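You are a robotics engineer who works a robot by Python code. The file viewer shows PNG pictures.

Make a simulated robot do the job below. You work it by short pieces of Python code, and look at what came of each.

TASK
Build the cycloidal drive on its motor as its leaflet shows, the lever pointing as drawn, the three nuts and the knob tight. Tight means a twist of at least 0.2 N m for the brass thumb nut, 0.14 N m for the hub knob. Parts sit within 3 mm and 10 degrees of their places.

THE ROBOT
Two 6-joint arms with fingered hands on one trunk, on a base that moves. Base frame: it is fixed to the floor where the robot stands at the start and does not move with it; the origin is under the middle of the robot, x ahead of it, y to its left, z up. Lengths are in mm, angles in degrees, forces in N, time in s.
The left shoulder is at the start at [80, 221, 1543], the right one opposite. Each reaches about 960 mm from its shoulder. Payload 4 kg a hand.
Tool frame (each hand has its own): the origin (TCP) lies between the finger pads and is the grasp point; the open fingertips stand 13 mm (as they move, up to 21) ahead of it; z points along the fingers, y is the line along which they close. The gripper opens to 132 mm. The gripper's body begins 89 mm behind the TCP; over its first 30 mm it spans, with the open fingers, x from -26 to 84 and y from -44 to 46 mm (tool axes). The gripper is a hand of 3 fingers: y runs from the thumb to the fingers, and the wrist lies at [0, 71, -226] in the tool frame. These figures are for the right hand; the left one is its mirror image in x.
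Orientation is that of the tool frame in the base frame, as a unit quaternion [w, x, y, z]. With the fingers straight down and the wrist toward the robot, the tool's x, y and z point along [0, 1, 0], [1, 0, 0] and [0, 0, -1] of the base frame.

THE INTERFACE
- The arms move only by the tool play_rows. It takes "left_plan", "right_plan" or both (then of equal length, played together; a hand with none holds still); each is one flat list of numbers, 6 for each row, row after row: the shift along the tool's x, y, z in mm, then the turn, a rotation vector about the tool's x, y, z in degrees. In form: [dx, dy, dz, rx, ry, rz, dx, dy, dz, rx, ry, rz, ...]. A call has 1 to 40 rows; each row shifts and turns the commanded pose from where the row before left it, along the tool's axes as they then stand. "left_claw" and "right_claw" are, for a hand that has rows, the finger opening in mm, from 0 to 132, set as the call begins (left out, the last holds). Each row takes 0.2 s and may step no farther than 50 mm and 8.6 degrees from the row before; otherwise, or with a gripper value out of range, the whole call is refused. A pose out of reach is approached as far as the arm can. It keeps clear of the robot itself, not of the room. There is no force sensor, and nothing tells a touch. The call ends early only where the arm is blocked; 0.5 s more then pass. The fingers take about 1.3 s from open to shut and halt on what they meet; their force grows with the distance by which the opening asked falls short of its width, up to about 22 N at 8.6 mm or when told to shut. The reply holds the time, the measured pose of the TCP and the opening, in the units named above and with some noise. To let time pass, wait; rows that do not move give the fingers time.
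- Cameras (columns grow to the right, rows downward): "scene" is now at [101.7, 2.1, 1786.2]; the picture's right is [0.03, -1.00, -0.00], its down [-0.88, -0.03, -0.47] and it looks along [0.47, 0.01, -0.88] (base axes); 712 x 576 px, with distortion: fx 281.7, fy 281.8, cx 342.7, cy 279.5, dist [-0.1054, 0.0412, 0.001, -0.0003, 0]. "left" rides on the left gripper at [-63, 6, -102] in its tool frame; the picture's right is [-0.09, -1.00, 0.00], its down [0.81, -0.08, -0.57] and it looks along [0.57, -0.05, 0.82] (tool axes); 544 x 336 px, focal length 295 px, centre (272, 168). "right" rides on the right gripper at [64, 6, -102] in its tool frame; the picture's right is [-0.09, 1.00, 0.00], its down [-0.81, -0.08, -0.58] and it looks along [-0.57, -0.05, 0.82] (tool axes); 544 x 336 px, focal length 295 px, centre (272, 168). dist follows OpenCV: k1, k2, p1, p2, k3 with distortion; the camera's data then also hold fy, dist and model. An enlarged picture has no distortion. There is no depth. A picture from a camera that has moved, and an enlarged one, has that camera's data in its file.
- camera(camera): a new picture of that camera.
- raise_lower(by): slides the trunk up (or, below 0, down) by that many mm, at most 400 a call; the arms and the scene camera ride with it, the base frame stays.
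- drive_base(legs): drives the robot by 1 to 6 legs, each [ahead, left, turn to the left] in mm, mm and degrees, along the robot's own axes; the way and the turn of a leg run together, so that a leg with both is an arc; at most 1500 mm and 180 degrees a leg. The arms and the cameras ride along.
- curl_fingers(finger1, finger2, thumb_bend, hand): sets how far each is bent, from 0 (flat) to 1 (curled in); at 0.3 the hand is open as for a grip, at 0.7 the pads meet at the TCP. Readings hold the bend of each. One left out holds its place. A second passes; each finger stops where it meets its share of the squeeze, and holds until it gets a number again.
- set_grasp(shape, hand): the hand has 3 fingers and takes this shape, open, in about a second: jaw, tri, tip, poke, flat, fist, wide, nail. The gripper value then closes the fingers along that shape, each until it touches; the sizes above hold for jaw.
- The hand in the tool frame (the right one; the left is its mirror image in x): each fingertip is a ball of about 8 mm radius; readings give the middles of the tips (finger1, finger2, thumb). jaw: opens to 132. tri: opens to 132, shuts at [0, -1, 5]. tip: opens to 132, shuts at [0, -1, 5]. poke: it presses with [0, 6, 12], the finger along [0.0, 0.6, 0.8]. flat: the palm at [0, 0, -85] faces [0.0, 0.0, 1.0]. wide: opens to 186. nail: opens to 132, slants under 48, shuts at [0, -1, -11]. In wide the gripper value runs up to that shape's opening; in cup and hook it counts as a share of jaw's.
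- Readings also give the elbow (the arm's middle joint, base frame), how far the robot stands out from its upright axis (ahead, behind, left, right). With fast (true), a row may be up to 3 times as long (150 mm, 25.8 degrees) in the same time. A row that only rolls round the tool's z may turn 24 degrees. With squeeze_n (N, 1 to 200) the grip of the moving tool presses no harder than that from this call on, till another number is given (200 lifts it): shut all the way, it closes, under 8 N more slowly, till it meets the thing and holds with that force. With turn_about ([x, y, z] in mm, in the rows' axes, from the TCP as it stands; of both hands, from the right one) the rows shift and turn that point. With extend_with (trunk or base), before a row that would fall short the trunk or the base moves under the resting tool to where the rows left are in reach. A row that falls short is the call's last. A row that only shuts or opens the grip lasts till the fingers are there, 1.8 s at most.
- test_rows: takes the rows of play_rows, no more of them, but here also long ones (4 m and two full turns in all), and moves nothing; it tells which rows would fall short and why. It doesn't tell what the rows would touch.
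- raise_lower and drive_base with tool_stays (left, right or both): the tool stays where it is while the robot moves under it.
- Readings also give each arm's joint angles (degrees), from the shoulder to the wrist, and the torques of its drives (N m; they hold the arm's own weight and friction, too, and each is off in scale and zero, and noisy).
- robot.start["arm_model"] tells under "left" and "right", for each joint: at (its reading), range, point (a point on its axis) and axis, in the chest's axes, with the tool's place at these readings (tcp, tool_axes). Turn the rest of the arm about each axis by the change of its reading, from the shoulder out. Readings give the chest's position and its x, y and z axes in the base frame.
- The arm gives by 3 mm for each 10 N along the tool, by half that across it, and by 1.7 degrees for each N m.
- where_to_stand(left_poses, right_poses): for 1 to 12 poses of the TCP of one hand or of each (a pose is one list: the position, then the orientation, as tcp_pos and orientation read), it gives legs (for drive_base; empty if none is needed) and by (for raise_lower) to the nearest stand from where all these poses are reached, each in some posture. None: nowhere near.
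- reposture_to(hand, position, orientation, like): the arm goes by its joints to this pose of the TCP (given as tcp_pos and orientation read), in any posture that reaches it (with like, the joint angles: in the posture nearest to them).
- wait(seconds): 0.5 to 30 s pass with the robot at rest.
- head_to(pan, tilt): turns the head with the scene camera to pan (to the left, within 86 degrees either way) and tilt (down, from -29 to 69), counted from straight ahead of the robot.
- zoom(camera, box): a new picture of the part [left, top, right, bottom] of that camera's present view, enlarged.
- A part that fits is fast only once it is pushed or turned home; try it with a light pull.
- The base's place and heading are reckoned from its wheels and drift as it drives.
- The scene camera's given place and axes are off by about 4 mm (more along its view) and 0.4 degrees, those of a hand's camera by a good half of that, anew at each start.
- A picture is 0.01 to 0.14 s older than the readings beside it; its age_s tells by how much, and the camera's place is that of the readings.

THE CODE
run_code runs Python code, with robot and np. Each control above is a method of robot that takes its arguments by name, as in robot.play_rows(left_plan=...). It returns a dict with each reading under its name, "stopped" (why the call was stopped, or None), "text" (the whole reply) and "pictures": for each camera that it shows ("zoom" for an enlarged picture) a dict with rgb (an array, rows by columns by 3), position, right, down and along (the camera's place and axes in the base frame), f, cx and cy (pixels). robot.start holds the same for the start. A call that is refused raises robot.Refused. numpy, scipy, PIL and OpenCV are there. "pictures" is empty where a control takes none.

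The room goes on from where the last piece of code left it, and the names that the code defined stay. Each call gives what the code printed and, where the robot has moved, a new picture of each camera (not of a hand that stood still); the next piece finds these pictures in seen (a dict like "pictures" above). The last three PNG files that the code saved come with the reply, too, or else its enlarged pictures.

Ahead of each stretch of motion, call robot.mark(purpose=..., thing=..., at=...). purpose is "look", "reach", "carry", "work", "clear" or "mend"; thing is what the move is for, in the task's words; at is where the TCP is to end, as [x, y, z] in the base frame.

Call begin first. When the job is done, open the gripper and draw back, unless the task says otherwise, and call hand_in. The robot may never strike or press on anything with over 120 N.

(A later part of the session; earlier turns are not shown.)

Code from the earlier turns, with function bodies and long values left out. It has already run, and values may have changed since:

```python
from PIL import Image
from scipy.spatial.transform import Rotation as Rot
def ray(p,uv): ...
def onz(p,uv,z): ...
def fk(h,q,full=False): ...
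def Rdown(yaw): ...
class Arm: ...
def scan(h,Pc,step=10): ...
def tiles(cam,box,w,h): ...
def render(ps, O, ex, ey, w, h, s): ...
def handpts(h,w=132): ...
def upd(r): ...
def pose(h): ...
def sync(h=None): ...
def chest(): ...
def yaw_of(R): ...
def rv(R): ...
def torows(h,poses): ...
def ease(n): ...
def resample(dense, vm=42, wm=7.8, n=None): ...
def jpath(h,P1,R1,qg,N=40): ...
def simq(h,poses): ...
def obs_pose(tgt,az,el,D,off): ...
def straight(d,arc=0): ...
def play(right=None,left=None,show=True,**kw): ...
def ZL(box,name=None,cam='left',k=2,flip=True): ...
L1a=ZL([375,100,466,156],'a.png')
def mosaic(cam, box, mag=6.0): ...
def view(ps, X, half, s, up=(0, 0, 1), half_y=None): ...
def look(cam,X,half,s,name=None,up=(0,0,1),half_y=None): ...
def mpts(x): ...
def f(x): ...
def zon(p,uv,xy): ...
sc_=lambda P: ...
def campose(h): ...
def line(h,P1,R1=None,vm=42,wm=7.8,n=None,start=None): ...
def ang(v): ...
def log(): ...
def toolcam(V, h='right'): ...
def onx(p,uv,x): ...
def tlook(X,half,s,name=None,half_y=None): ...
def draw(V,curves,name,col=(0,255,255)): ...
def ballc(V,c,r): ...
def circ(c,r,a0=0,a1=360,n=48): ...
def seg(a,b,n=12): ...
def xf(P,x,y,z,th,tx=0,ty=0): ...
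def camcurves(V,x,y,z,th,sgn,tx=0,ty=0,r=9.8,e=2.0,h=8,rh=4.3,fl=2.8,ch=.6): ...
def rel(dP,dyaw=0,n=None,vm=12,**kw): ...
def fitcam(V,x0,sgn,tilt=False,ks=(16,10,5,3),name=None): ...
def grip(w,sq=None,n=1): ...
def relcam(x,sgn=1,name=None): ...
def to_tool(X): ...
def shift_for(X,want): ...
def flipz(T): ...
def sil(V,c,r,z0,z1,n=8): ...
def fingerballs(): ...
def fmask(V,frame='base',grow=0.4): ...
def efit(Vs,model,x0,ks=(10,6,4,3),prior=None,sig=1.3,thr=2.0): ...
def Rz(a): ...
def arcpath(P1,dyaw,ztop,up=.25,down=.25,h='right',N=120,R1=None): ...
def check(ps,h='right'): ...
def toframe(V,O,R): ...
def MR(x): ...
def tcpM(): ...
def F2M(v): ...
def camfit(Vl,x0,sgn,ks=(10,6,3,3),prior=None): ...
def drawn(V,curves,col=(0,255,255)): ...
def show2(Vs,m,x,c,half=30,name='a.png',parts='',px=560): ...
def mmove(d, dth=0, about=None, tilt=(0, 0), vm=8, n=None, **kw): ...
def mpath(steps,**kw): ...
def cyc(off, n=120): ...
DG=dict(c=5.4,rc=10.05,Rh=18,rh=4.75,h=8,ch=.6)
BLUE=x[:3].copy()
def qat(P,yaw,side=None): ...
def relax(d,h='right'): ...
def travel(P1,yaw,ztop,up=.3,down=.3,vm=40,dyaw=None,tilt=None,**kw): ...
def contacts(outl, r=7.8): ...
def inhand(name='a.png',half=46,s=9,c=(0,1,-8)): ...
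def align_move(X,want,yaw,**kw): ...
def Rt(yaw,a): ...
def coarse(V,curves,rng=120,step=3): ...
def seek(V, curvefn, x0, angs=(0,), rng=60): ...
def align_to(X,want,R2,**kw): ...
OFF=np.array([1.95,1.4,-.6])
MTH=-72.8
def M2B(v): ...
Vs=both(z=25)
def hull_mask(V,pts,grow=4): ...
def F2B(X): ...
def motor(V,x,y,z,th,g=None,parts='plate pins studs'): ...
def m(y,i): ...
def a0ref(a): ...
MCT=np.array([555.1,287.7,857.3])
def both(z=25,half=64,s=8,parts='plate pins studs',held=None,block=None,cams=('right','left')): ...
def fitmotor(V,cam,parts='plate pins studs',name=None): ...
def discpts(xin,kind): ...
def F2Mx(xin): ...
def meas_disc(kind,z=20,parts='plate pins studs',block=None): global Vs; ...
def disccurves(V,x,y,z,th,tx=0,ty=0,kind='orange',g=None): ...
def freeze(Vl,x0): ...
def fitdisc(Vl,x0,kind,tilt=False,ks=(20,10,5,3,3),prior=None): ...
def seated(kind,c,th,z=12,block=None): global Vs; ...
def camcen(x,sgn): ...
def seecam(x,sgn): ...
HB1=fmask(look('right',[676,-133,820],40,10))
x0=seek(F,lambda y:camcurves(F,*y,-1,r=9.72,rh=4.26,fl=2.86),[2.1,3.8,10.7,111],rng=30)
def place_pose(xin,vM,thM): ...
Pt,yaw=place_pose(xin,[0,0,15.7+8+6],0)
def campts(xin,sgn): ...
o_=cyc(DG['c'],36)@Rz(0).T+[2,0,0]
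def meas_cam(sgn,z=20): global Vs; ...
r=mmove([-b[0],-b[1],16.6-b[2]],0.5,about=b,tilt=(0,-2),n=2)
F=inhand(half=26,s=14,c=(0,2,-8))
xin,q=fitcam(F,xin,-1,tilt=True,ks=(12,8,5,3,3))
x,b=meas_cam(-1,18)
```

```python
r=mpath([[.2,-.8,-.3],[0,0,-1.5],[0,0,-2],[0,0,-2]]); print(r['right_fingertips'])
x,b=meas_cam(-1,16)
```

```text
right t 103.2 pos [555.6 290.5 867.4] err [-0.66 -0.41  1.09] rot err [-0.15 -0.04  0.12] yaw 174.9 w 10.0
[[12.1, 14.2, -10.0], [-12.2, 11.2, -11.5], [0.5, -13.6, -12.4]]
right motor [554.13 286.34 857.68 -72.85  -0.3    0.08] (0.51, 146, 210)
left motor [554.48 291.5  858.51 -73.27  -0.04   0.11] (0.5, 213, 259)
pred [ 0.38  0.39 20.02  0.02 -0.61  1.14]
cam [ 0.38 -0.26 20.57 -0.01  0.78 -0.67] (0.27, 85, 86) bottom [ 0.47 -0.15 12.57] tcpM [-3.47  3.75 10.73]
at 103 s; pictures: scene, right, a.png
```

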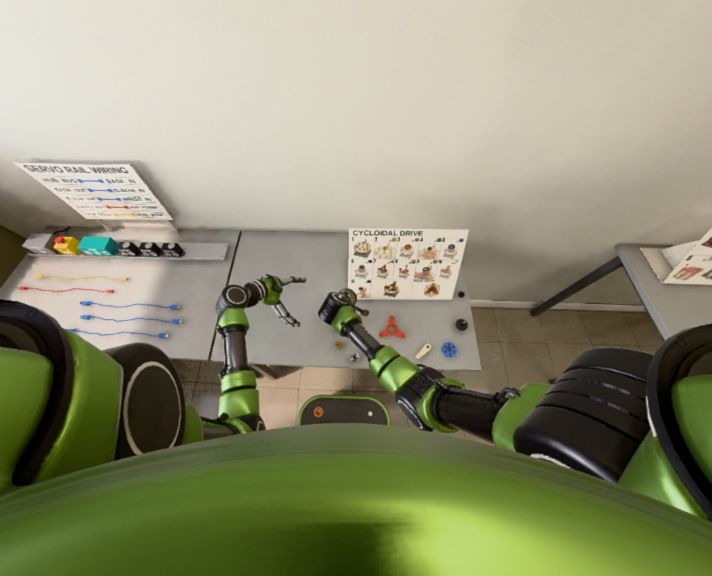

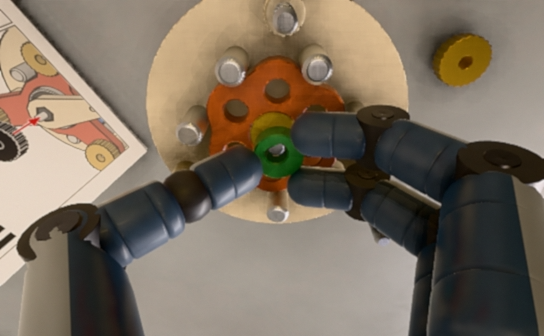

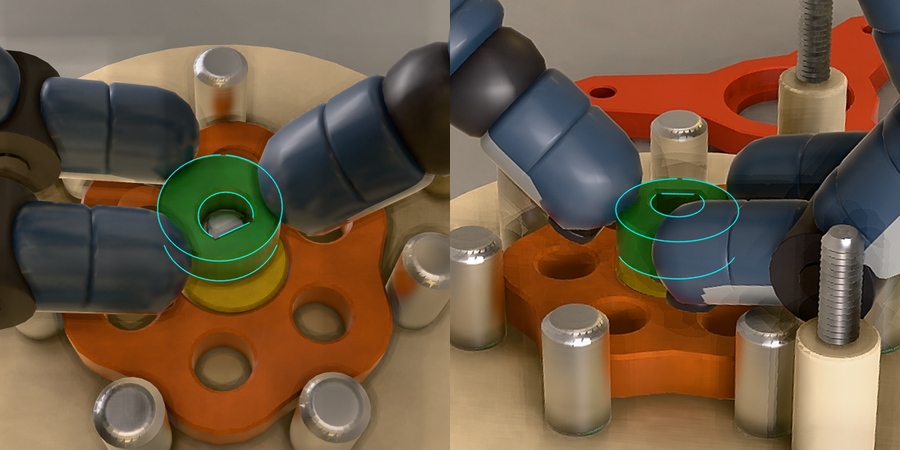

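```python
robot.mark(purpose='clear',thing='green cam',at=[556,291,880])
r=mpath([[0,0,.6],[0,0,.4],[0,0,1],[0,0,5],[0,0,7]],right_claw=20,squeeze_n=200); print(r['right_fingertips'])
Vs=both(z=14); x,q,m=camfit([Vs['right'],Vs['left']],[0,0,16,0,0,0],-1); print(x,q); show2(Vs,m,x,[0,0,14],36,px=450)
```

```text
right t 105.4 pos [555.1 292.5 880.3] err [-1.16  1.59 -0.01] rot err [-0.15 -0.04  0.12] yaw 174.9 w 19.9
[[12.3, 19.3, -11.5], [-11.9, 18.6, -11.4], [-0.5, -18.7, -11.8]]
right motor [553.87 287.37 857.11 -72.88  -0.24   0.3 ] (0.52, 152, 219)
left motor [554.54 291.6  858.45 -73.23  -0.01   0.12] (0.5, 246, 303)
[ 0.45  0.1  15.87  1.55 -0.17 -0.46] (0.36, 193, 219)
at 105 s; pictures: scene, right, a.png
```

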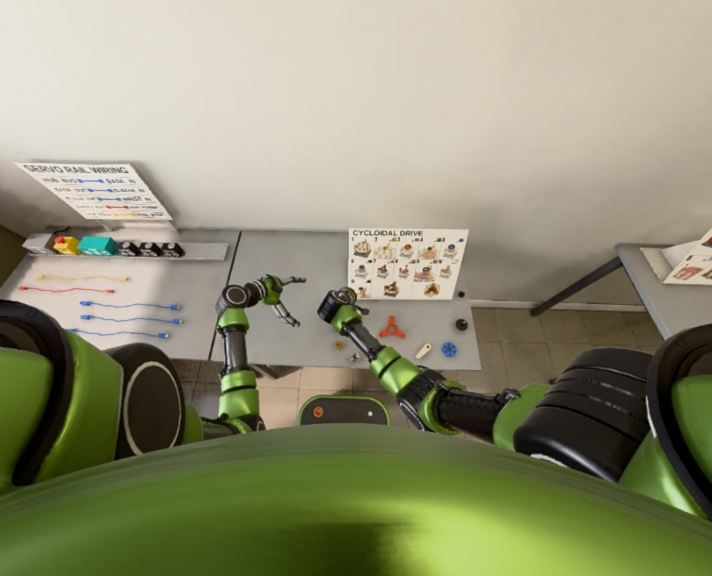

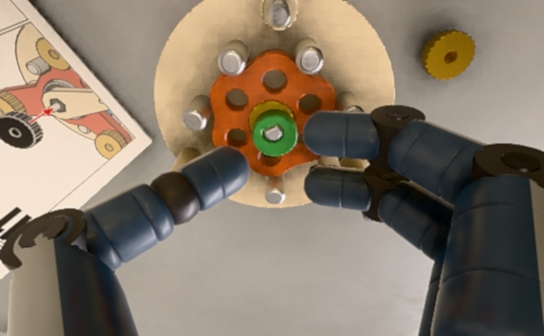

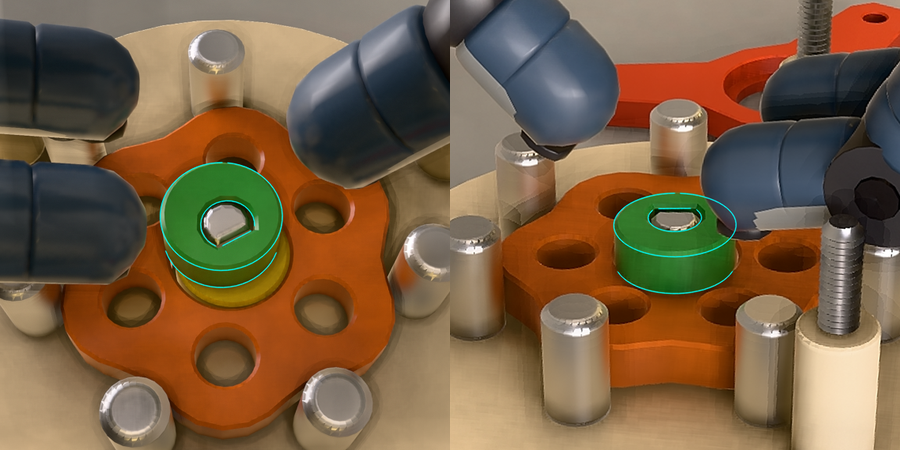

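```python
bt=np.r_[BLUE[:2],808.3]-Rdown(95)@OFF*[1,1,0]; yaw=BLUE[2]-30+2; Pt=bt+Rdown(yaw)@np.array([0,18.6,0]); print(yaw,Pt,qat([Pt[0],Pt[1],797],yaw))
robot.mark(purpose='reach',thing='blue disc',at=[float(Pt[0]),float(Pt[1]),798])
r=travel([Pt[0],Pt[1],815],yaw,908,up=.22,down=.35,right_claw=19)
def seedisc(x,kind,rng=50,name='a.png'):
    V=fmask(look('right',x[:3],42,8)); Vf=freeze([V],x)[0]; x0=seek(V,lambda y:disccurves(Vf,*y,kind=kind),x,rng=rng); x,q,m=fitdisc([V],x0,kind,ks=(10,5,3,3)); print(x,q,to_tool(x[:3]-[0,0,8])); drawn(V,m(x,0)).resize((450,450)).save(name); return x
x=seedisc(np.r_[bt,BLUE[2]],'blue')
```

```text
48.83331725137839 [586.31 -93.4  808.3 ] (58, array([ 18.,   9.,  53., -29., -90., -42.]), np.float64(0.0))
rows 21 dyaw -126
right t 110.3 pos [586.  -92.5 816.4] err [-0.31  0.9   1.4 ] rot err [ 0.21 -0.08  0.09] yaw 48.9 w 19.9
[[12.4, 18.6, -11.9], [-11.6, 17.7, -10.3], [-0.5, -18.7, -11.8]]
[ 575.14 -108.05  808.76   76.73] (0.49, 216, 223) [ -0.37 -17.68  15.17]
at 110 s; pictures: scene, right, a.png
```

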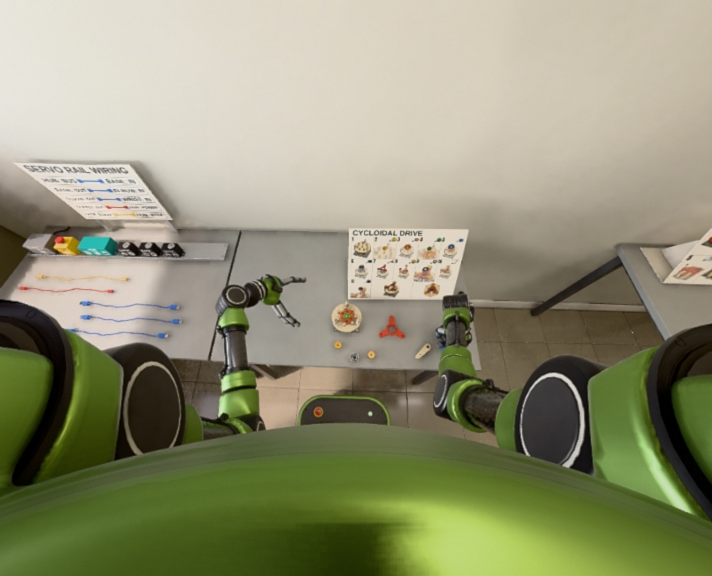

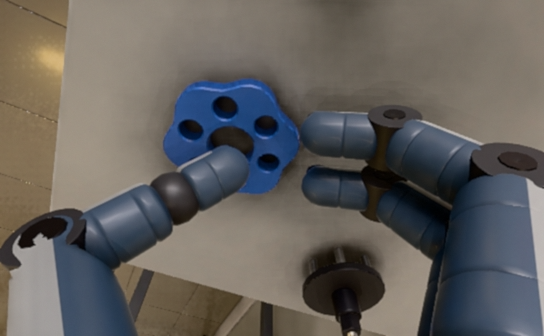

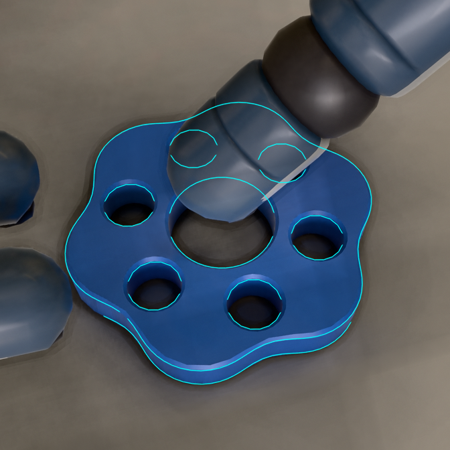

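```python
HB2=fmask(look('right',[676,-133,820],40,10))
r=rel(shift_for(x[:3]-[0,0,8],[1.9,-17.2,-3.0]),n=5); print(r['right_fingertips'])
def handdisc(x0,kind):
    F=inhand(c=(0,-12,-8)); Vf=freeze([F],x0)[0]; x0=seek(F,lambda y:disccurves(Vf,*y,kind=kind),x0[:4],rng=24); x,q,m=fitdisc([F],x0,kind,tilt=True,ks=(10,5,3,3)); print(x,q); drawn(F,m(x,0)).resize((450,450)).save('a.png'); return x
x=handdisc([-17.2,1.9,10.2,28],'blue')
r=grip(0,5); r=upd(robot.wait(seconds=0.5)); print(r['right_fingertips'],r['right_width'])
robot.mark(purpose='carry',thing='blue disc',at=[560,272,872])
r=mpath([[0,0,2],[0,0,7]]); print(r['right_fingertips'])
xin=handdisc(x,'blue')
```

```text
right t 111.7 pos [587.2 -94.7 797.9] err [-0.48  0.49  1.08] rot err [ 0.21 -0.08  0.09] yaw 48.9 w 20.0
[[12.4, 18.6, -11.9], [-11.6, 17.7, -10.3], [0.5, -17.3, -13.2]]
[-17.15   1.59  10.44  27.9   -0.17  -0.07] (0.51, 203, 225)
right t 112.8 pos [587.4 -94.4 797.8] err [-0.28  0.79  0.98] rot err [ 0.21 -0.08  0.09] yaw 48.9 w 12.4
[[12.2, 12.6, -11.3], [-12.2, 13.2, -10.9], [-0.9, -14.5, -13.3]] [0.72, 0.72, 0.52]
[[12.2, 12.6, -11.3], [-12.2, 13.2, -10.9], [-0.9, -14.5, -13.3]] 12.3
right t 114.2 pos [587.3 -95.9 805.7] err [-0.38 -0.71 -0.12] rot err [0.25 0.03 0.09] yaw 48.9 w 11.9
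[[12.1, 13.0, -9.9], [-12.2, 13.2, -10.9], [-0.9, -14.5, -13.3]]
[-17.09   1.64  10.25  27.28  -0.29   0.64] (0.51, 172, 189)
at 114 s; pictures: scene, right, a.png
```

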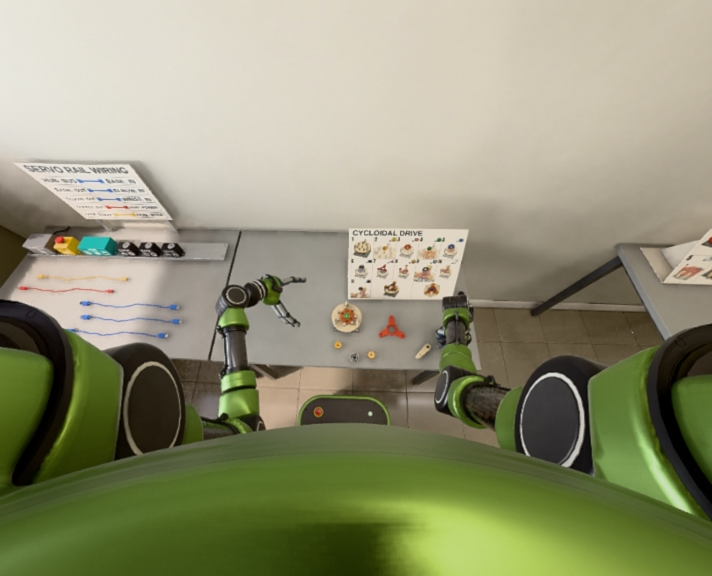

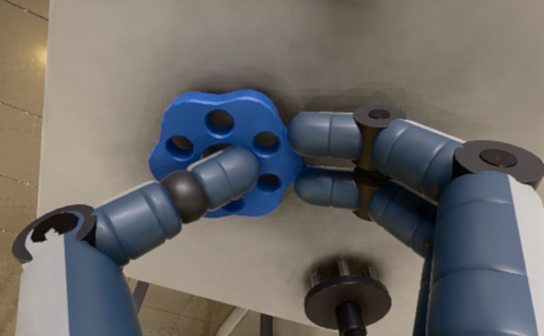

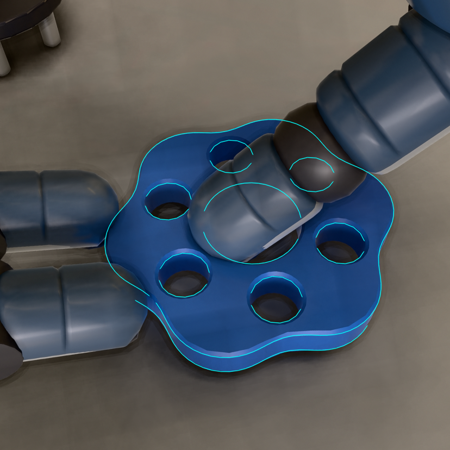

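```python
Pt,yaw=place_pose(xin,[-2,0,8+24],30); print(Pt,yaw,qat(Pt,yaw))
r=travel(Pt,yaw,908,up=.45,down=.2,vm=32)
xin=handdisc(xin,'blue'); x=meas_disc('blue',25)
```

```text
[561.1  272.33 879.65] 289.9168300421154 (-116, array([-19.,   7.,  70.,  41., -70.,  95.]), np.float64(0.0))
tilt up to 12.9
rows 22 dyaw -119
right t 119.4 pos [561.5 272.6 879. ] err [ 0.4   0.27 -0.65] rot err [-0.21 -0.15 -0.22] yaw -70.3 w 11.7
[[12.9, 13.5, -11.2], [-12.2, 13.2, -10.9], [-0.9, -14.5, -13.3]]
[-17.03   1.66  10.02  27.22  -0.26   0.81] (0.52, 177, 192)
right motor [555.94 287.38 857.29 -72.8    0.02  -0.38] (0.59, 125, 173)
left motor [555.37 291.77 858.05 -73.12   0.08   0.07] (0.46, 209, 252)
pred [-1.24  0.02 31.99 29.72 -0.48  0.77]
right only [-1.25 -0.   31.95 29.71 -0.5   0.75] (0.5, 175, 192)
disc [-1.15  0.19 32.36 29.76 -0.15  0.68] (0.51, 341, 398) tcpM [15.86 -0.93 21.98]
at 119 s; pictures: scene, right, a.png
```

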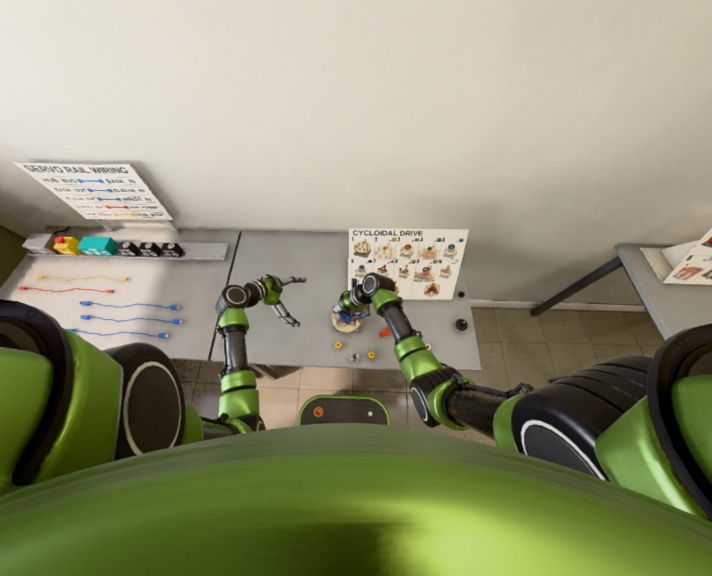

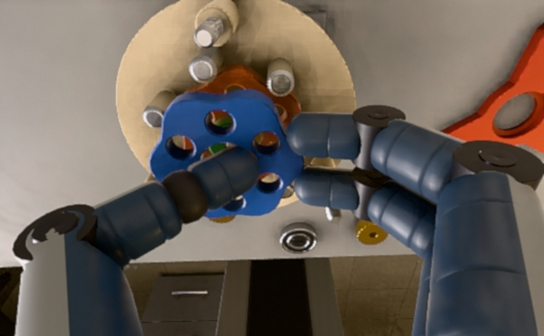

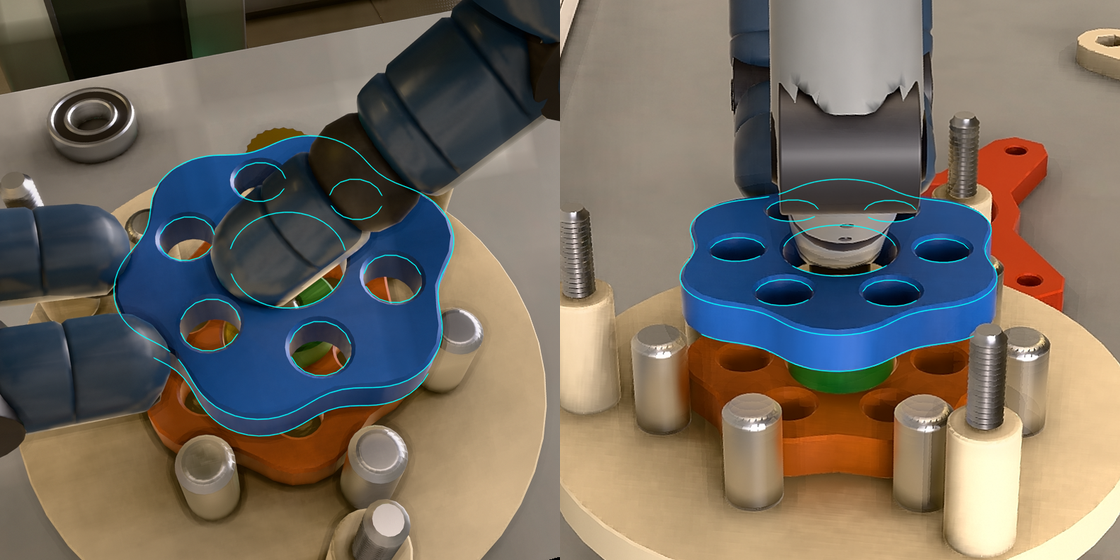

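```python
r=mmove([-1.85-x[0],0.05-x[1],26.7-x[2]],30-x[3],about=x[:3],n=2)
x=meas_disc('blue',20)
```

```text
right t 120.1 pos [560.3 272.2 874.6] err [-0.53 -0.77  0.61] rot err [-0.21 -0.15 -0.35] yaw -70.2 w 11.7
right motor [556.98 286.72 856.31 -72.9   -0.07  -0.33] (0.56, 137, 185)
left motor [555.46 291.74 858.05 -73.15   0.08   0.07] (0.49, 209, 254)
pred [-1.14 -1.27 27.35 29.84 -0.5   0.75]
right only [-1.14 -1.27 27.36 29.81 -0.47  0.75] (0.46, 180, 192)
disc [-1.08 -1.1  27.66 29.82 -0.16  0.61] (0.49, 351, 397) tcpM [15.96 -2.18 17.34]
at 120 s; pictures: scene, right, a.png
```

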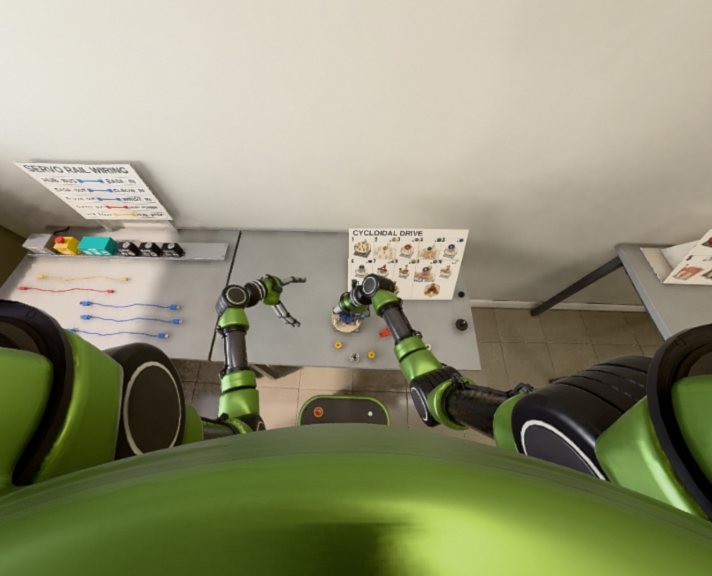

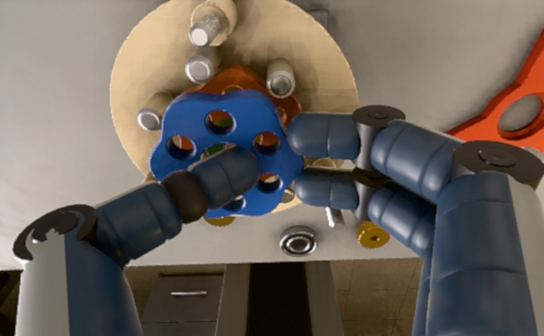

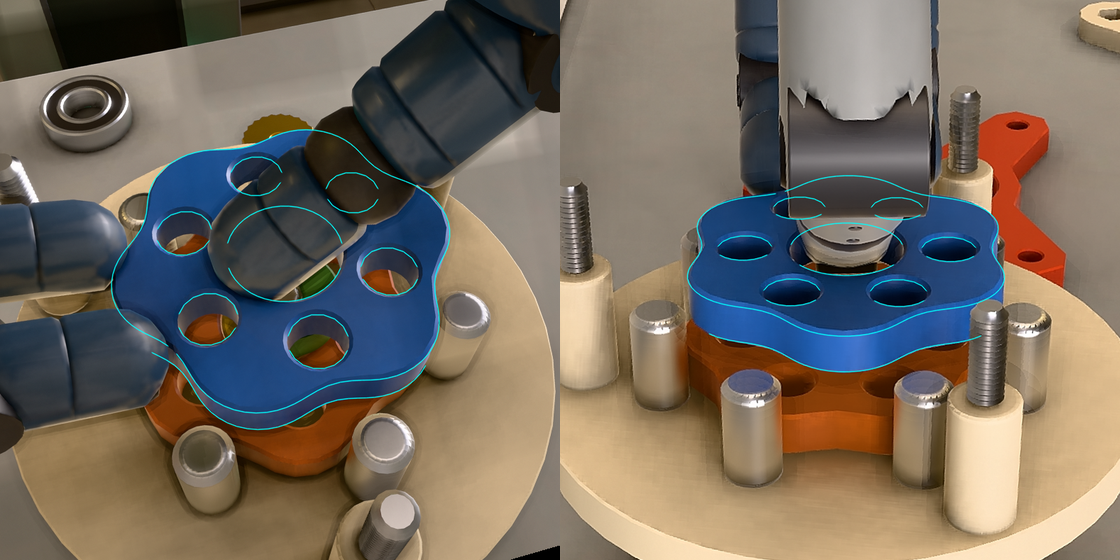

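```python
r=mmove([-1.85-x[0],0.05-x[1],-1.2],0.15,about=x[:3],n=1)
x=meas_disc('blue',20)
if np.hypot(x[0]+1.85,x[1])<0.8:
    r=mpath([[(-1.85-x[0])*.7,-x[1]*.7,-1.2],[0,0,-1.6],[0,0,22.2-x[2]+2.8]]); print(r['right_fingertips'])
    x=meas_disc('blue',18)
```

```text
right t 120.7 pos [560.7 274.2 871.7] err [-1.05  0.15 -1.09] rot err [-0.23 -0.04 -0.03] yaw -69.7 w 11.4
right motor [556.7  286.87 857.27 -73.    -0.01  -0.29] (0.5, 150, 193)
left motor [555.4  291.86 858.12 -73.13   0.08   0.08] (0.49, 207, 250)
pred [-2.66  0.7  25.66 30.35 -0.54  0.73]
right only [-2.78  0.74 25.46 30.23 -0.4   0.11] (0.48, 181, 191)
disc [-2.67  0.95 25.92 30.2  -0.17  0.43] (0.51, 334, 398) tcpM [14.45 -0.07 15.66]
at 121 s; pictures: scene, a.png
```

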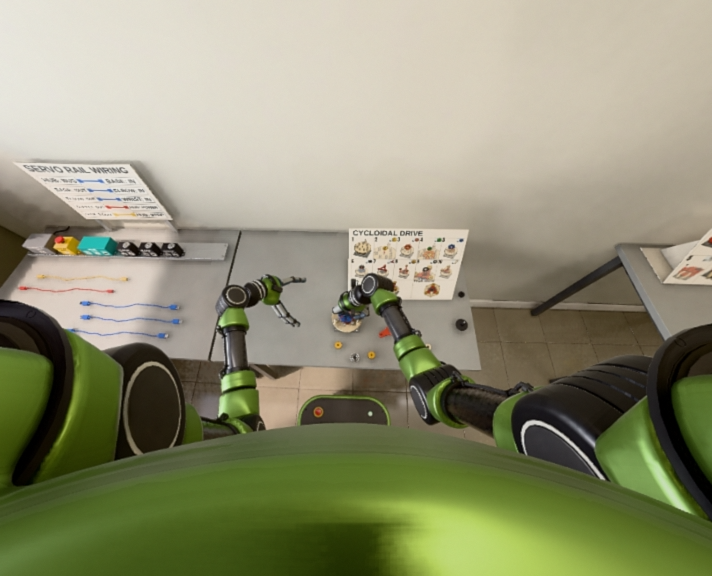

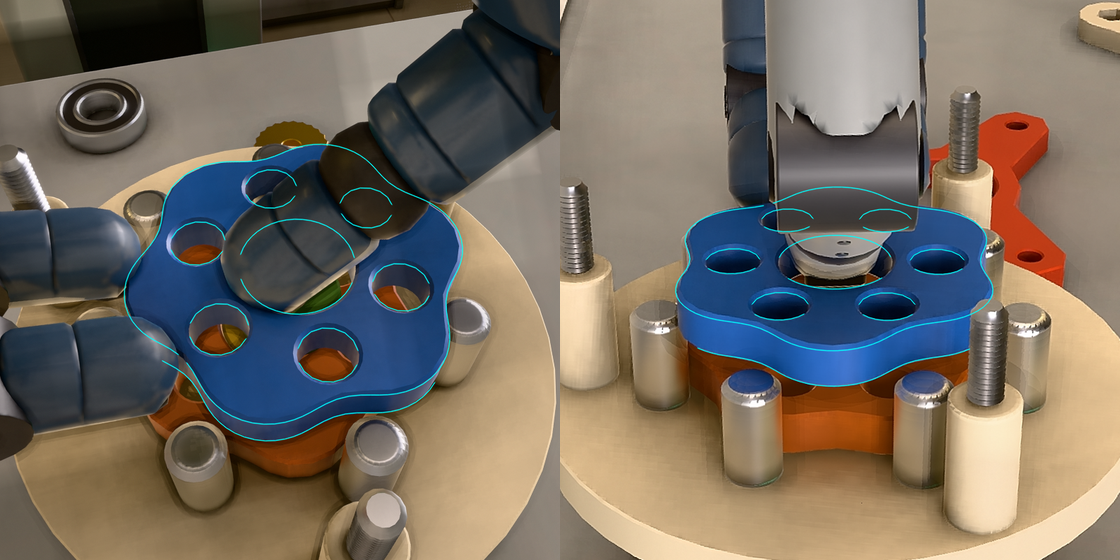

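```python
r=mpath([[.35,-.4,-1.0],[0,0,-1.5],[0,0,-1.8]]); print(r['right_fingertips'])
x=meas_disc('blue',18)
```

```text
right t 121.5 pos [561.6 274.5 870.9] err [0.13 0.9  2.41] rot err [-0.11 -0.02 -0.03] yaw -69.7 w 11.1
[[12.9, 13.5, -11.2], [-12.2, 13.2, -10.9], [0.4, -14.6, -12.2]]
right motor [557.79 286.62 857.37 -72.93   0.03  -0.34] (0.51, 154, 202)
left motor [555.32 291.85 858.17 -73.14   0.08   0.08] (0.49, 209, 246)
pred [-2.68  0.43 23.69 30.37 -0.51  0.79]
right only [-3.01  0.29 23.7  30.4   0.31  1.97] (0.49, 178, 192)
disc [-2.93  0.5  24.08 30.38  0.59  1.92] (0.48, 358, 404) tcpM [14.42 -0.33 13.67]
at 121 s; pictures: scene, a.png
```

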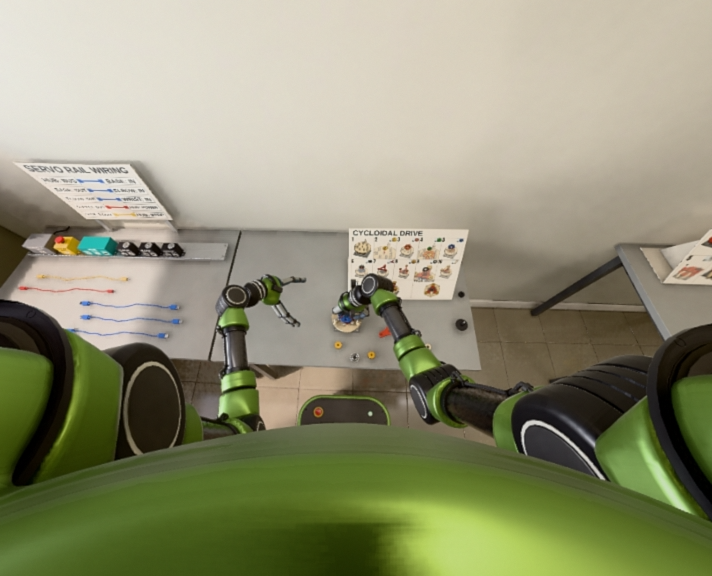

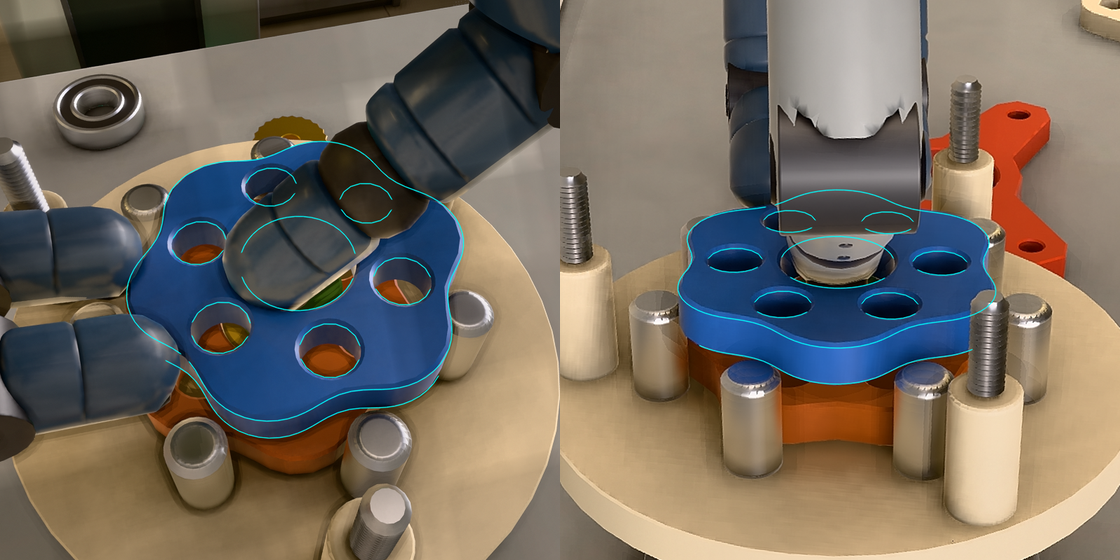

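```python
r=mpath([[.6,-.3,1.2],[.5,-.25,0],[0,0,-.6]]); print(r['right_fingertips'])
x=meas_disc('blue',18)
```

```text
right t 122.2 pos [560.9 272.5 871.2] err [-0.36  0.11  2.11] rot err [-0.11 -0.02 -0.03] yaw -69.7 w 11.1
[[12.9, 13.5, -11.2], [-12.2, 13.2, -10.9], [0.4, -14.6, -12.2]]
right motor [556.32 287.53 856.17 -72.69   0.09  -0.42] (0.68, 119, 204)
left motor [555.36 291.85 858.12 -73.15   0.13   0.08] (0.49, 196, 235)
pred [-1.8  -0.5  23.41 30.02 -0.66  0.66]
right only [-2.5  -0.47 22.18 29.6   0.72 -0.76] (0.43, 177, 192)
disc [-2.42 -0.25 22.52 29.67  1.09 -1.15] (0.64, 223, 393) tcpM [15.32 -1.38 13.43]
at 122 s; pictures: scene, a.png
```

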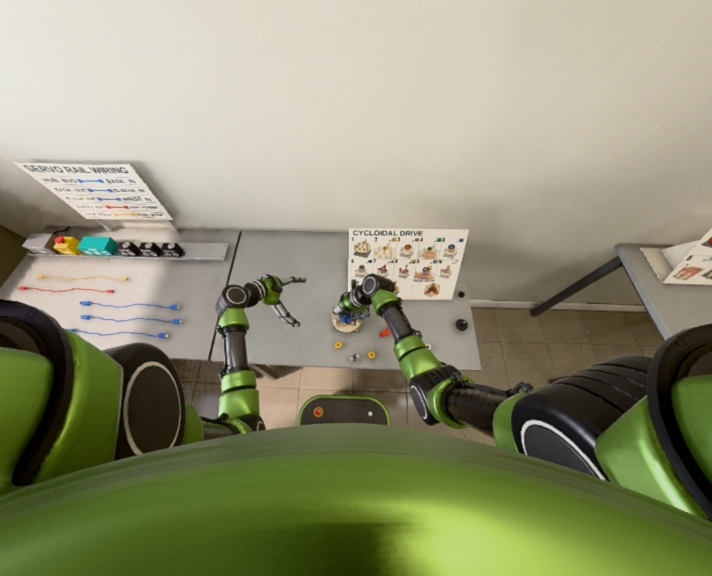

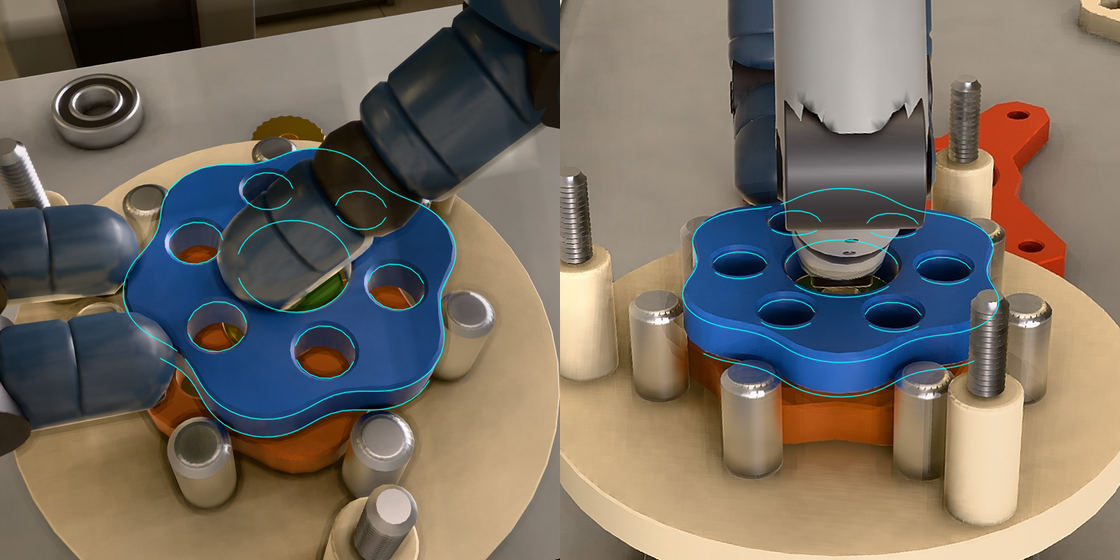

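```python
robot.mark(purpose='clear',thing='blue disc',at=[561,273,886])
r=mpath([[0,0,1.8],[0,0,0],[0,0,0],[0,0,0],[0,0,2],[0,0,6],[0,0,8]],right_claw=18,squeeze_n=200); print(r['right_fingertips'])
x=seated('blue',[-2,0,16],30,z=16)
```

```text
right t 124.3 pos [561.  271.5 888.1] err [-0.26 -0.89  1.21] rot err [-0.23 -0.04 -0.03] yaw -69.7 w 17.7
[[11.4, 17.1, -11.2], [-11.1, 17.8, -10.1], [0.7, -18.5, -11.6]]
right motor [556.82 287.06 858.36 -72.96  -0.1   -0.32] (0.49, 146, 200)
left motor [555.35 291.99 858.18 -73.11   0.14   0.1 ] (0.49, 215, 258)
[-1.9  -0.13 15.88 27.87  0.1  -0.24] (0.49, 439, 520)
at 124 s; pictures: scene, right, a.png
```

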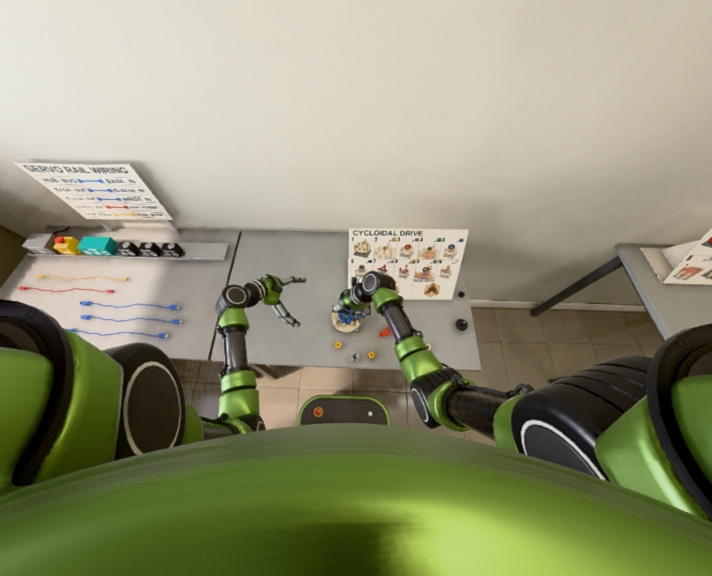

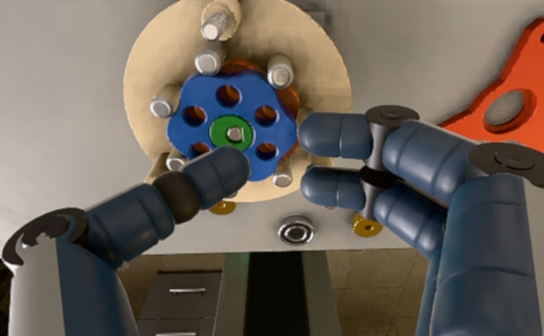

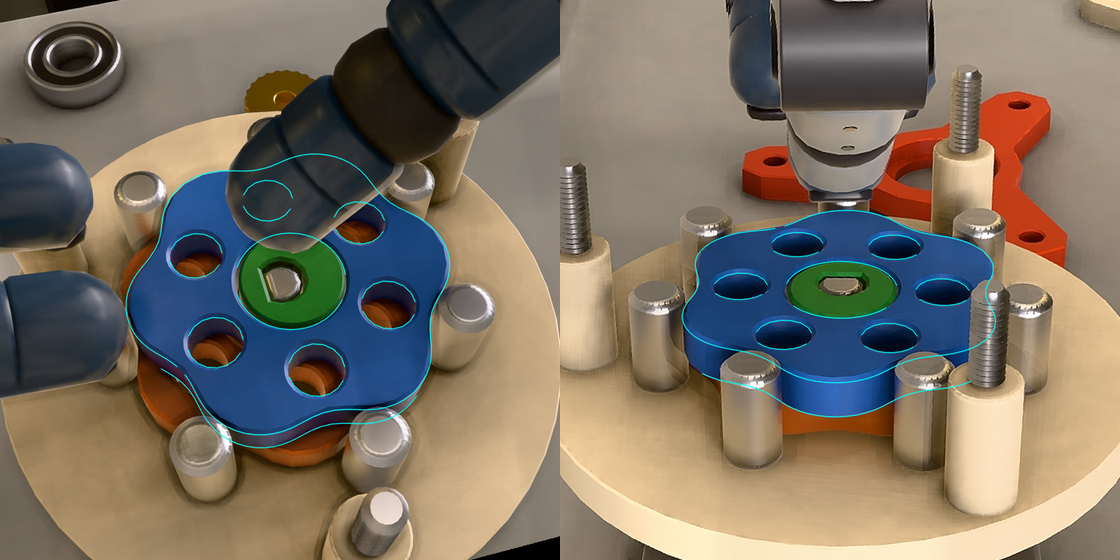

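```python
def bright(im,g=.6): return (255*(im/255.)**g).astype(np.uint8)
Image.fromarray(np.hstack([bright(HB1['rgb']),bright(HB2['rgb'])])).save('a.png')
u=lambda X,Y:(544-X/2,336-Y/2)
o,d=ray(L1a,u(528,383)); cz=onz(L1a,u(528,372),820); print(cz)
for n,p in dict(studtop=(472,133),studbase=(487,203),hexbase=(502,266),bossbase=(528,360)).items(): print(n,zon(L1a,u(*p),[677,-136]))
print('scale',np.linalg.norm(np.array([677,-136,825])-L1a['position'])/L1a['f']/2)
```

```text
[ 682.83 -133.68  820.  ]
studtop [ 681.93 -133.26  852.19]
studbase [ 682.2  -133.1   843.03]
hexbase [ 682.31 -133.03  834.65]
bossbase [ 682.15 -133.13  821.84]
scale 0.1404473913394304
at 124 s; pictures: a.png
```

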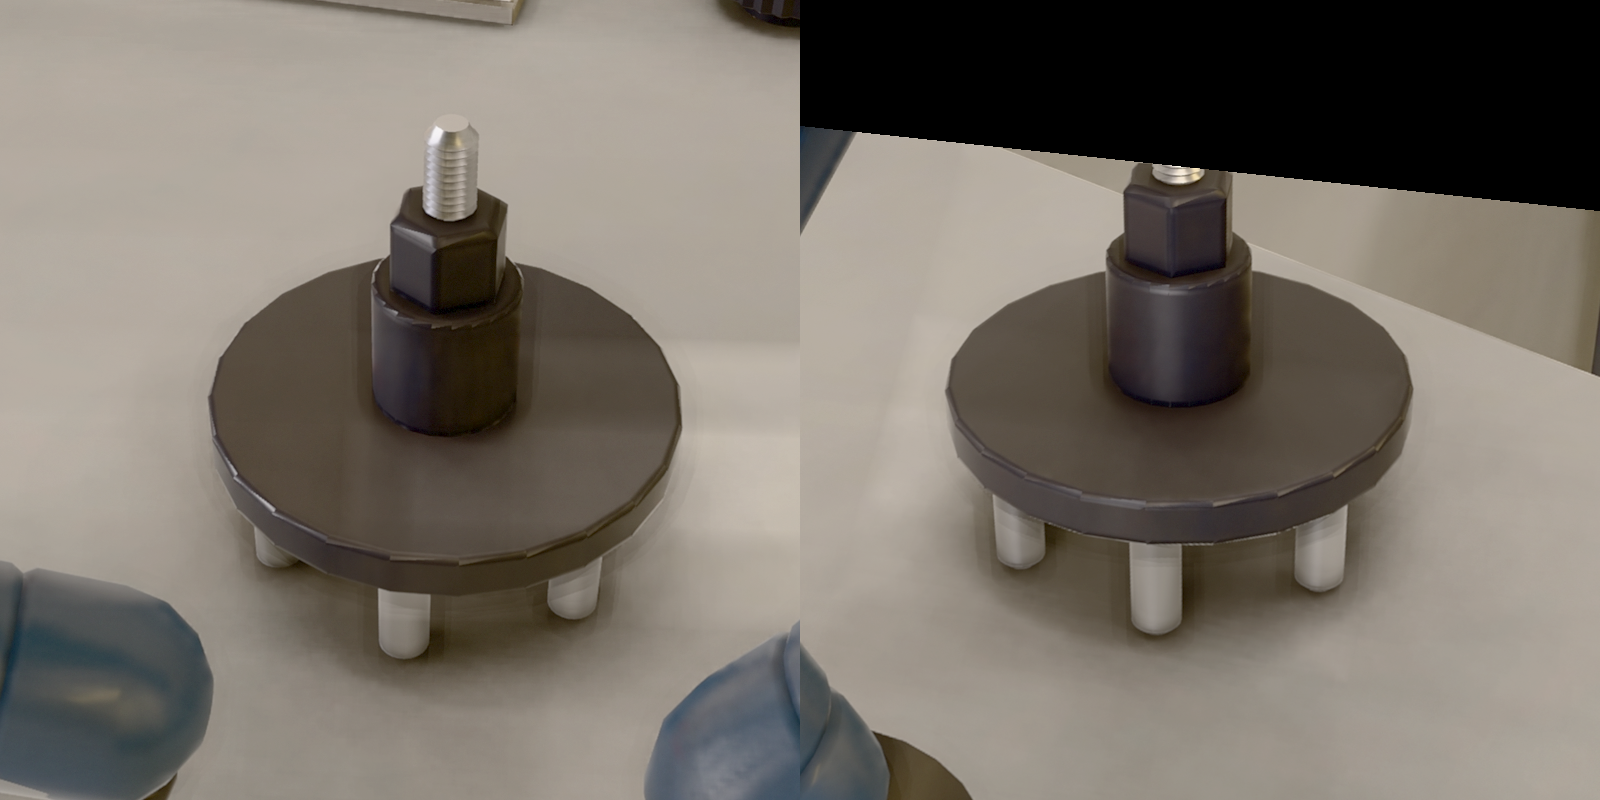

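```python
HG=dict(rf=23.3,tf=5,lp=20,rp=2.5,rb=7.4,hb=12.5,rx=6.0,hx=20.7,hs=29.7)
def hubcurves(V,x,y,z,th,tx=0,ty=0,g=None,pins=True):
    g=g or HG; R=Rot.from_rotvec([tx,ty,0],degrees=True).as_matrix()@Rz(th); W={'position':R.T@(V['position']-np.array([x,y,z]))}; a=V.get('a0',ang(W['position']))
    C=[circ([0,0,-.4],g['rf'],a-150,a+150,50),circ([0,0,.4-g['tf']],g['rf'],a-70,a+70,24),circ([0,0,g['hs']],1.7,0,330,12),circ([0,0,g['hb']-.4],g['rb'],a-100,a+100,16)]
    C+=sil(W,np.zeros(3),g['rb'],2,g['hb']-2,6)+sil(W,np.zeros(3),2.85,g['hx']+4,g['hs']-2,5)
    if pins:
      for k in range(6):
        if abs((k*60-a+180)%360-180)<62:
            c=np.array([18*np.cos(k*np.pi/3),18*np.sin(k*np.pi/3),0]); C+=sil(W,c,g['rp'],-g['lp']+1.5,-g['lp']+4,5); C.append(circ(c+[0,0,-g['lp']+.7],g['rp'],a-50,a+50,5))
    return [k@R.T+np.array([x,y,z]) for k in C]
c=onz(HB1,(445,408),820); p=onz(HB1,(403,645),801); print(c,p,ang(p-c))
ks_=['rf','tf','lp','rp','rb','hb','hs']
for V0,cu,pu in((HB1,(445,408),(403,645)),(HB2,(380,383),(356,622))):
    c=onz(V0,cu,820); p=onz(V0,pu,801); x0=np.r_[c,ang(p-c)]; Vf=freeze([dict(V0,rgb=bright(V0['rgb']))],x0)[0]
    m=lambda y,i:hubcurves(Vf,y[0],y[1],800.4+y[5],y[2],g=dict(HG,**dict(zip(ks_,y[3:]))))
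    y,q=efit([Vf],m,[c[0],c[1],x0[3]]+[HG[k] for k in ks_],ks=(14,8,5,3,3),prior=[9,9,9]+[2]*7); print(y[:3],dict(zip(ks_,y[3:].round(2).tolist())),q)
    if V0 is HB1: y1=y; drawn(Vf,m(y,0)).save('a.png')
```

```text
[ 677.48 -137.39  820.  ] [ 663.2  -141.96  801.  ] -162.27807876846322
[ 678.13 -136.77 -158.98] {'rf': 23.92, 'tf': 2.59, 'lp': 18.18, 'rp': 2.41, 'rb': 7.15, 'hb': 11.65, 'hs': 30.8} (0.63, 63, 154)
[ 680.44 -133.29  140.62] {'rf': 23.49, 'tf': 4.95, 'lp': 20.8, 'rp': 2.45, 'rb': 6.93, 'hb': 9.81, 'hs': 29.7} (0.52, 93, 154)
at 124 s; pictures: a.png
```

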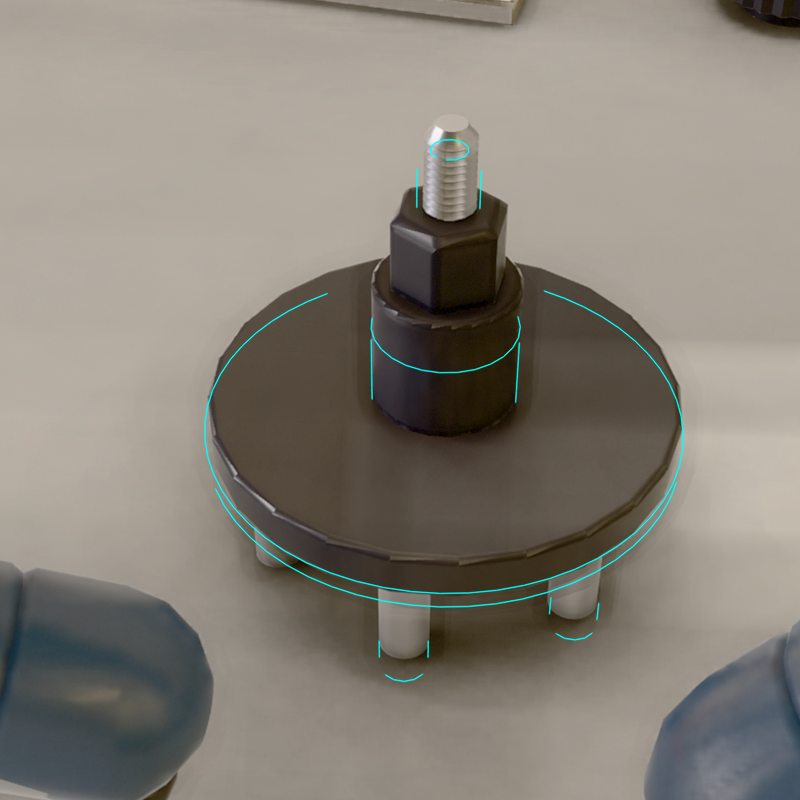

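```python
HG.update(lp=20.5,rb=7.3,hb=12.5,hs=30)
for V0,cu,pu in((HB1,(445,387),(403,640)),(HB2,(379,372),(356,617))):
    c=onz(V0,cu,821); p=onz(V0,pu,801); x0=np.r_[c,ang(p-c)]; Vf=freeze([dict(V0,rgb=bright(V0['rgb']))],x0)[0]
    print(x0,np.linalg.norm((p-c)[:2]))
    m=lambda y,i:hubcurves(Vf,y[0],y[1],800.4+y[5],y[2],g=dict(HG,**dict(zip(ks_,y[3:]))))
    y,q=efit([Vf],m,[c[0],c[1],x0[3]]+[HG[k] for k in ks_],ks=(12,8,5,3,3),prior=[9,9,9]+[.3]*7); print(y[:3],dict(zip(ks_,y[3:].round(2).tolist())),q)
    if V0 is HB1: y1=y; drawn(Vf,m(y,0)).resize((600,600)).save('a.png')
```

```text
[ 679.2  -136.27  821.   -161.  ] 16.349532416964184
[ 680.68 -135.25 -159.3 ] {'rf': 23.8, 'tf': 5.08, 'lp': 18.94, 'rp': 2.54, 'rb': 7.25, 'hb': 13.83, 'hs': 31.06} (0.51, 112, 154)
[ 680.33 -133.22  821.    138.65] 14.69010924256849
[ 682.12 -134.28  140.67] {'rf': 23.76, 'tf': 5.03, 'lp': 19.65, 'rp': 2.5, 'rb': 7.09, 'hb': 12.96, 'hs': 30.0} (0.48, 104, 154)
at 124 s; pictures: a.png
```

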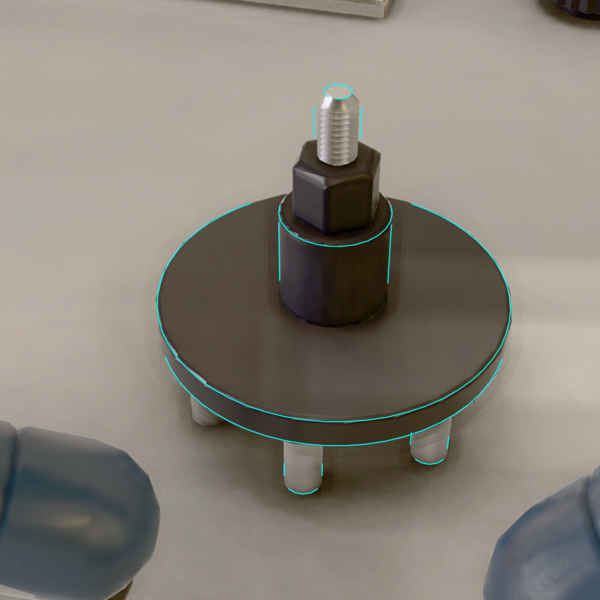

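```python
HG.update(rf=23.8,tf=5,lp=19.3,rp=2.5,rb=7.2,hb=13.3,hs=30.6,hx=21.5)
def hubcurves(V,x,y,z,th,tx=0,ty=0,g=None,pins=True):
    g=g or HG; R=Rot.from_rotvec([tx,ty,0],degrees=True).as_matrix()@Rz(th); W={'position':R.T@(V['position']-np.array([x,y,z]))}; a=V.get('a0',ang(W['position']))
    C=[circ([0,0,-.4],g['rf'],a-150,a+150,50),circ([0,0,.4-g['tf']],g['rf'],a-70,a+70,24),circ([0,0,g['hs']],1.5,0,330,12)]
    C+=sil(W,np.zeros(3),2.45,g['hx']+5,g['hs']-2,5)
    if pins:
      for k in range(6):
        if abs((k*60-a+180)%360-180)<(50 if V.get('steep',1) else 100):
            c=np.array([18*np.cos(k*np.pi/3),18*np.sin(k*np.pi/3),0]); C+=sil(W,c,g['rp'],-g['lp']+1.5,-g['lp']+(3.5 if V.get('steep',1) else 8),6); C.append(circ(c+[0,0,-g['lp']+.7],g['rp'],a-50,a+50,5))
    return [k@R.T+np.array([x,y,z]) for k in C]
def fitpart(Vl,fn,x0,tilt=False,ks=(10,6,3,3),prior=None,rng=0,g=None):
    Vl=freeze([dict(V,rgb=bright(V['rgb'],g)) if g else V for V in Vl],x0); x0=list(x0[:4])+(list(x0[4:6]) or[0,0] if tilt else [])
    if rng: x0=seek(Vl[0],lambda y:fn(Vl[0],*y),x0,rng=rng)
    m=lambda x,i:fn(Vl[i],*x); x,q=efit(Vl,m,x0,ks=ks,prior=prior); return x,q,m
ht=np.array([682.6,-135.3,819.7]); yaw=-130; Pt=ht-Rdown(yaw)@np.array([0,3.2,0]); print(qat(Pt,yaw))
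robot.mark(purpose='reach',thing='hub',at=[float(Pt[0]),float(Pt[1]),818])
r=travel([Pt[0],Pt[1],856],yaw,908,up=.22,down=.3,right_claw=25)
V=fmask(look('right',ht+[0,0,3],42,8)); x,q,m=fitpart([V],hubcurves,np.r_[ht+Rdown(yaw)@OFF,20.7],rng=40,g=.6,prior=[9,9,9,.3]); print(x,q,to_tool(x[:3])); drawn(dict(V,rgb=bright(V['rgb'])),m(x,0)).save('a.png')
```

```text
(-117, array([ 39.,  12.,  52.,  45., -59.,  86.]), np.float64(0.0))
rows 15 dyaw -60
right t 128.2 pos [ 683.5 -133.6  857.2] err [-1.16 -0.75  1.2 ] rot err [-0.04 -0.11 -0.24] yaw -130.2 w 24.0
[[12.6, 20.7, -10.8], [-11.8, 21.0, -10.1], [0.1, -21.1, -11.6]]
[ 679.25 -137.45  818.17   20.7 ] (0.78, 60, 103) [ 0.59  3.57 39.79]
at 128 s; pictures: scene, right, a.png
```

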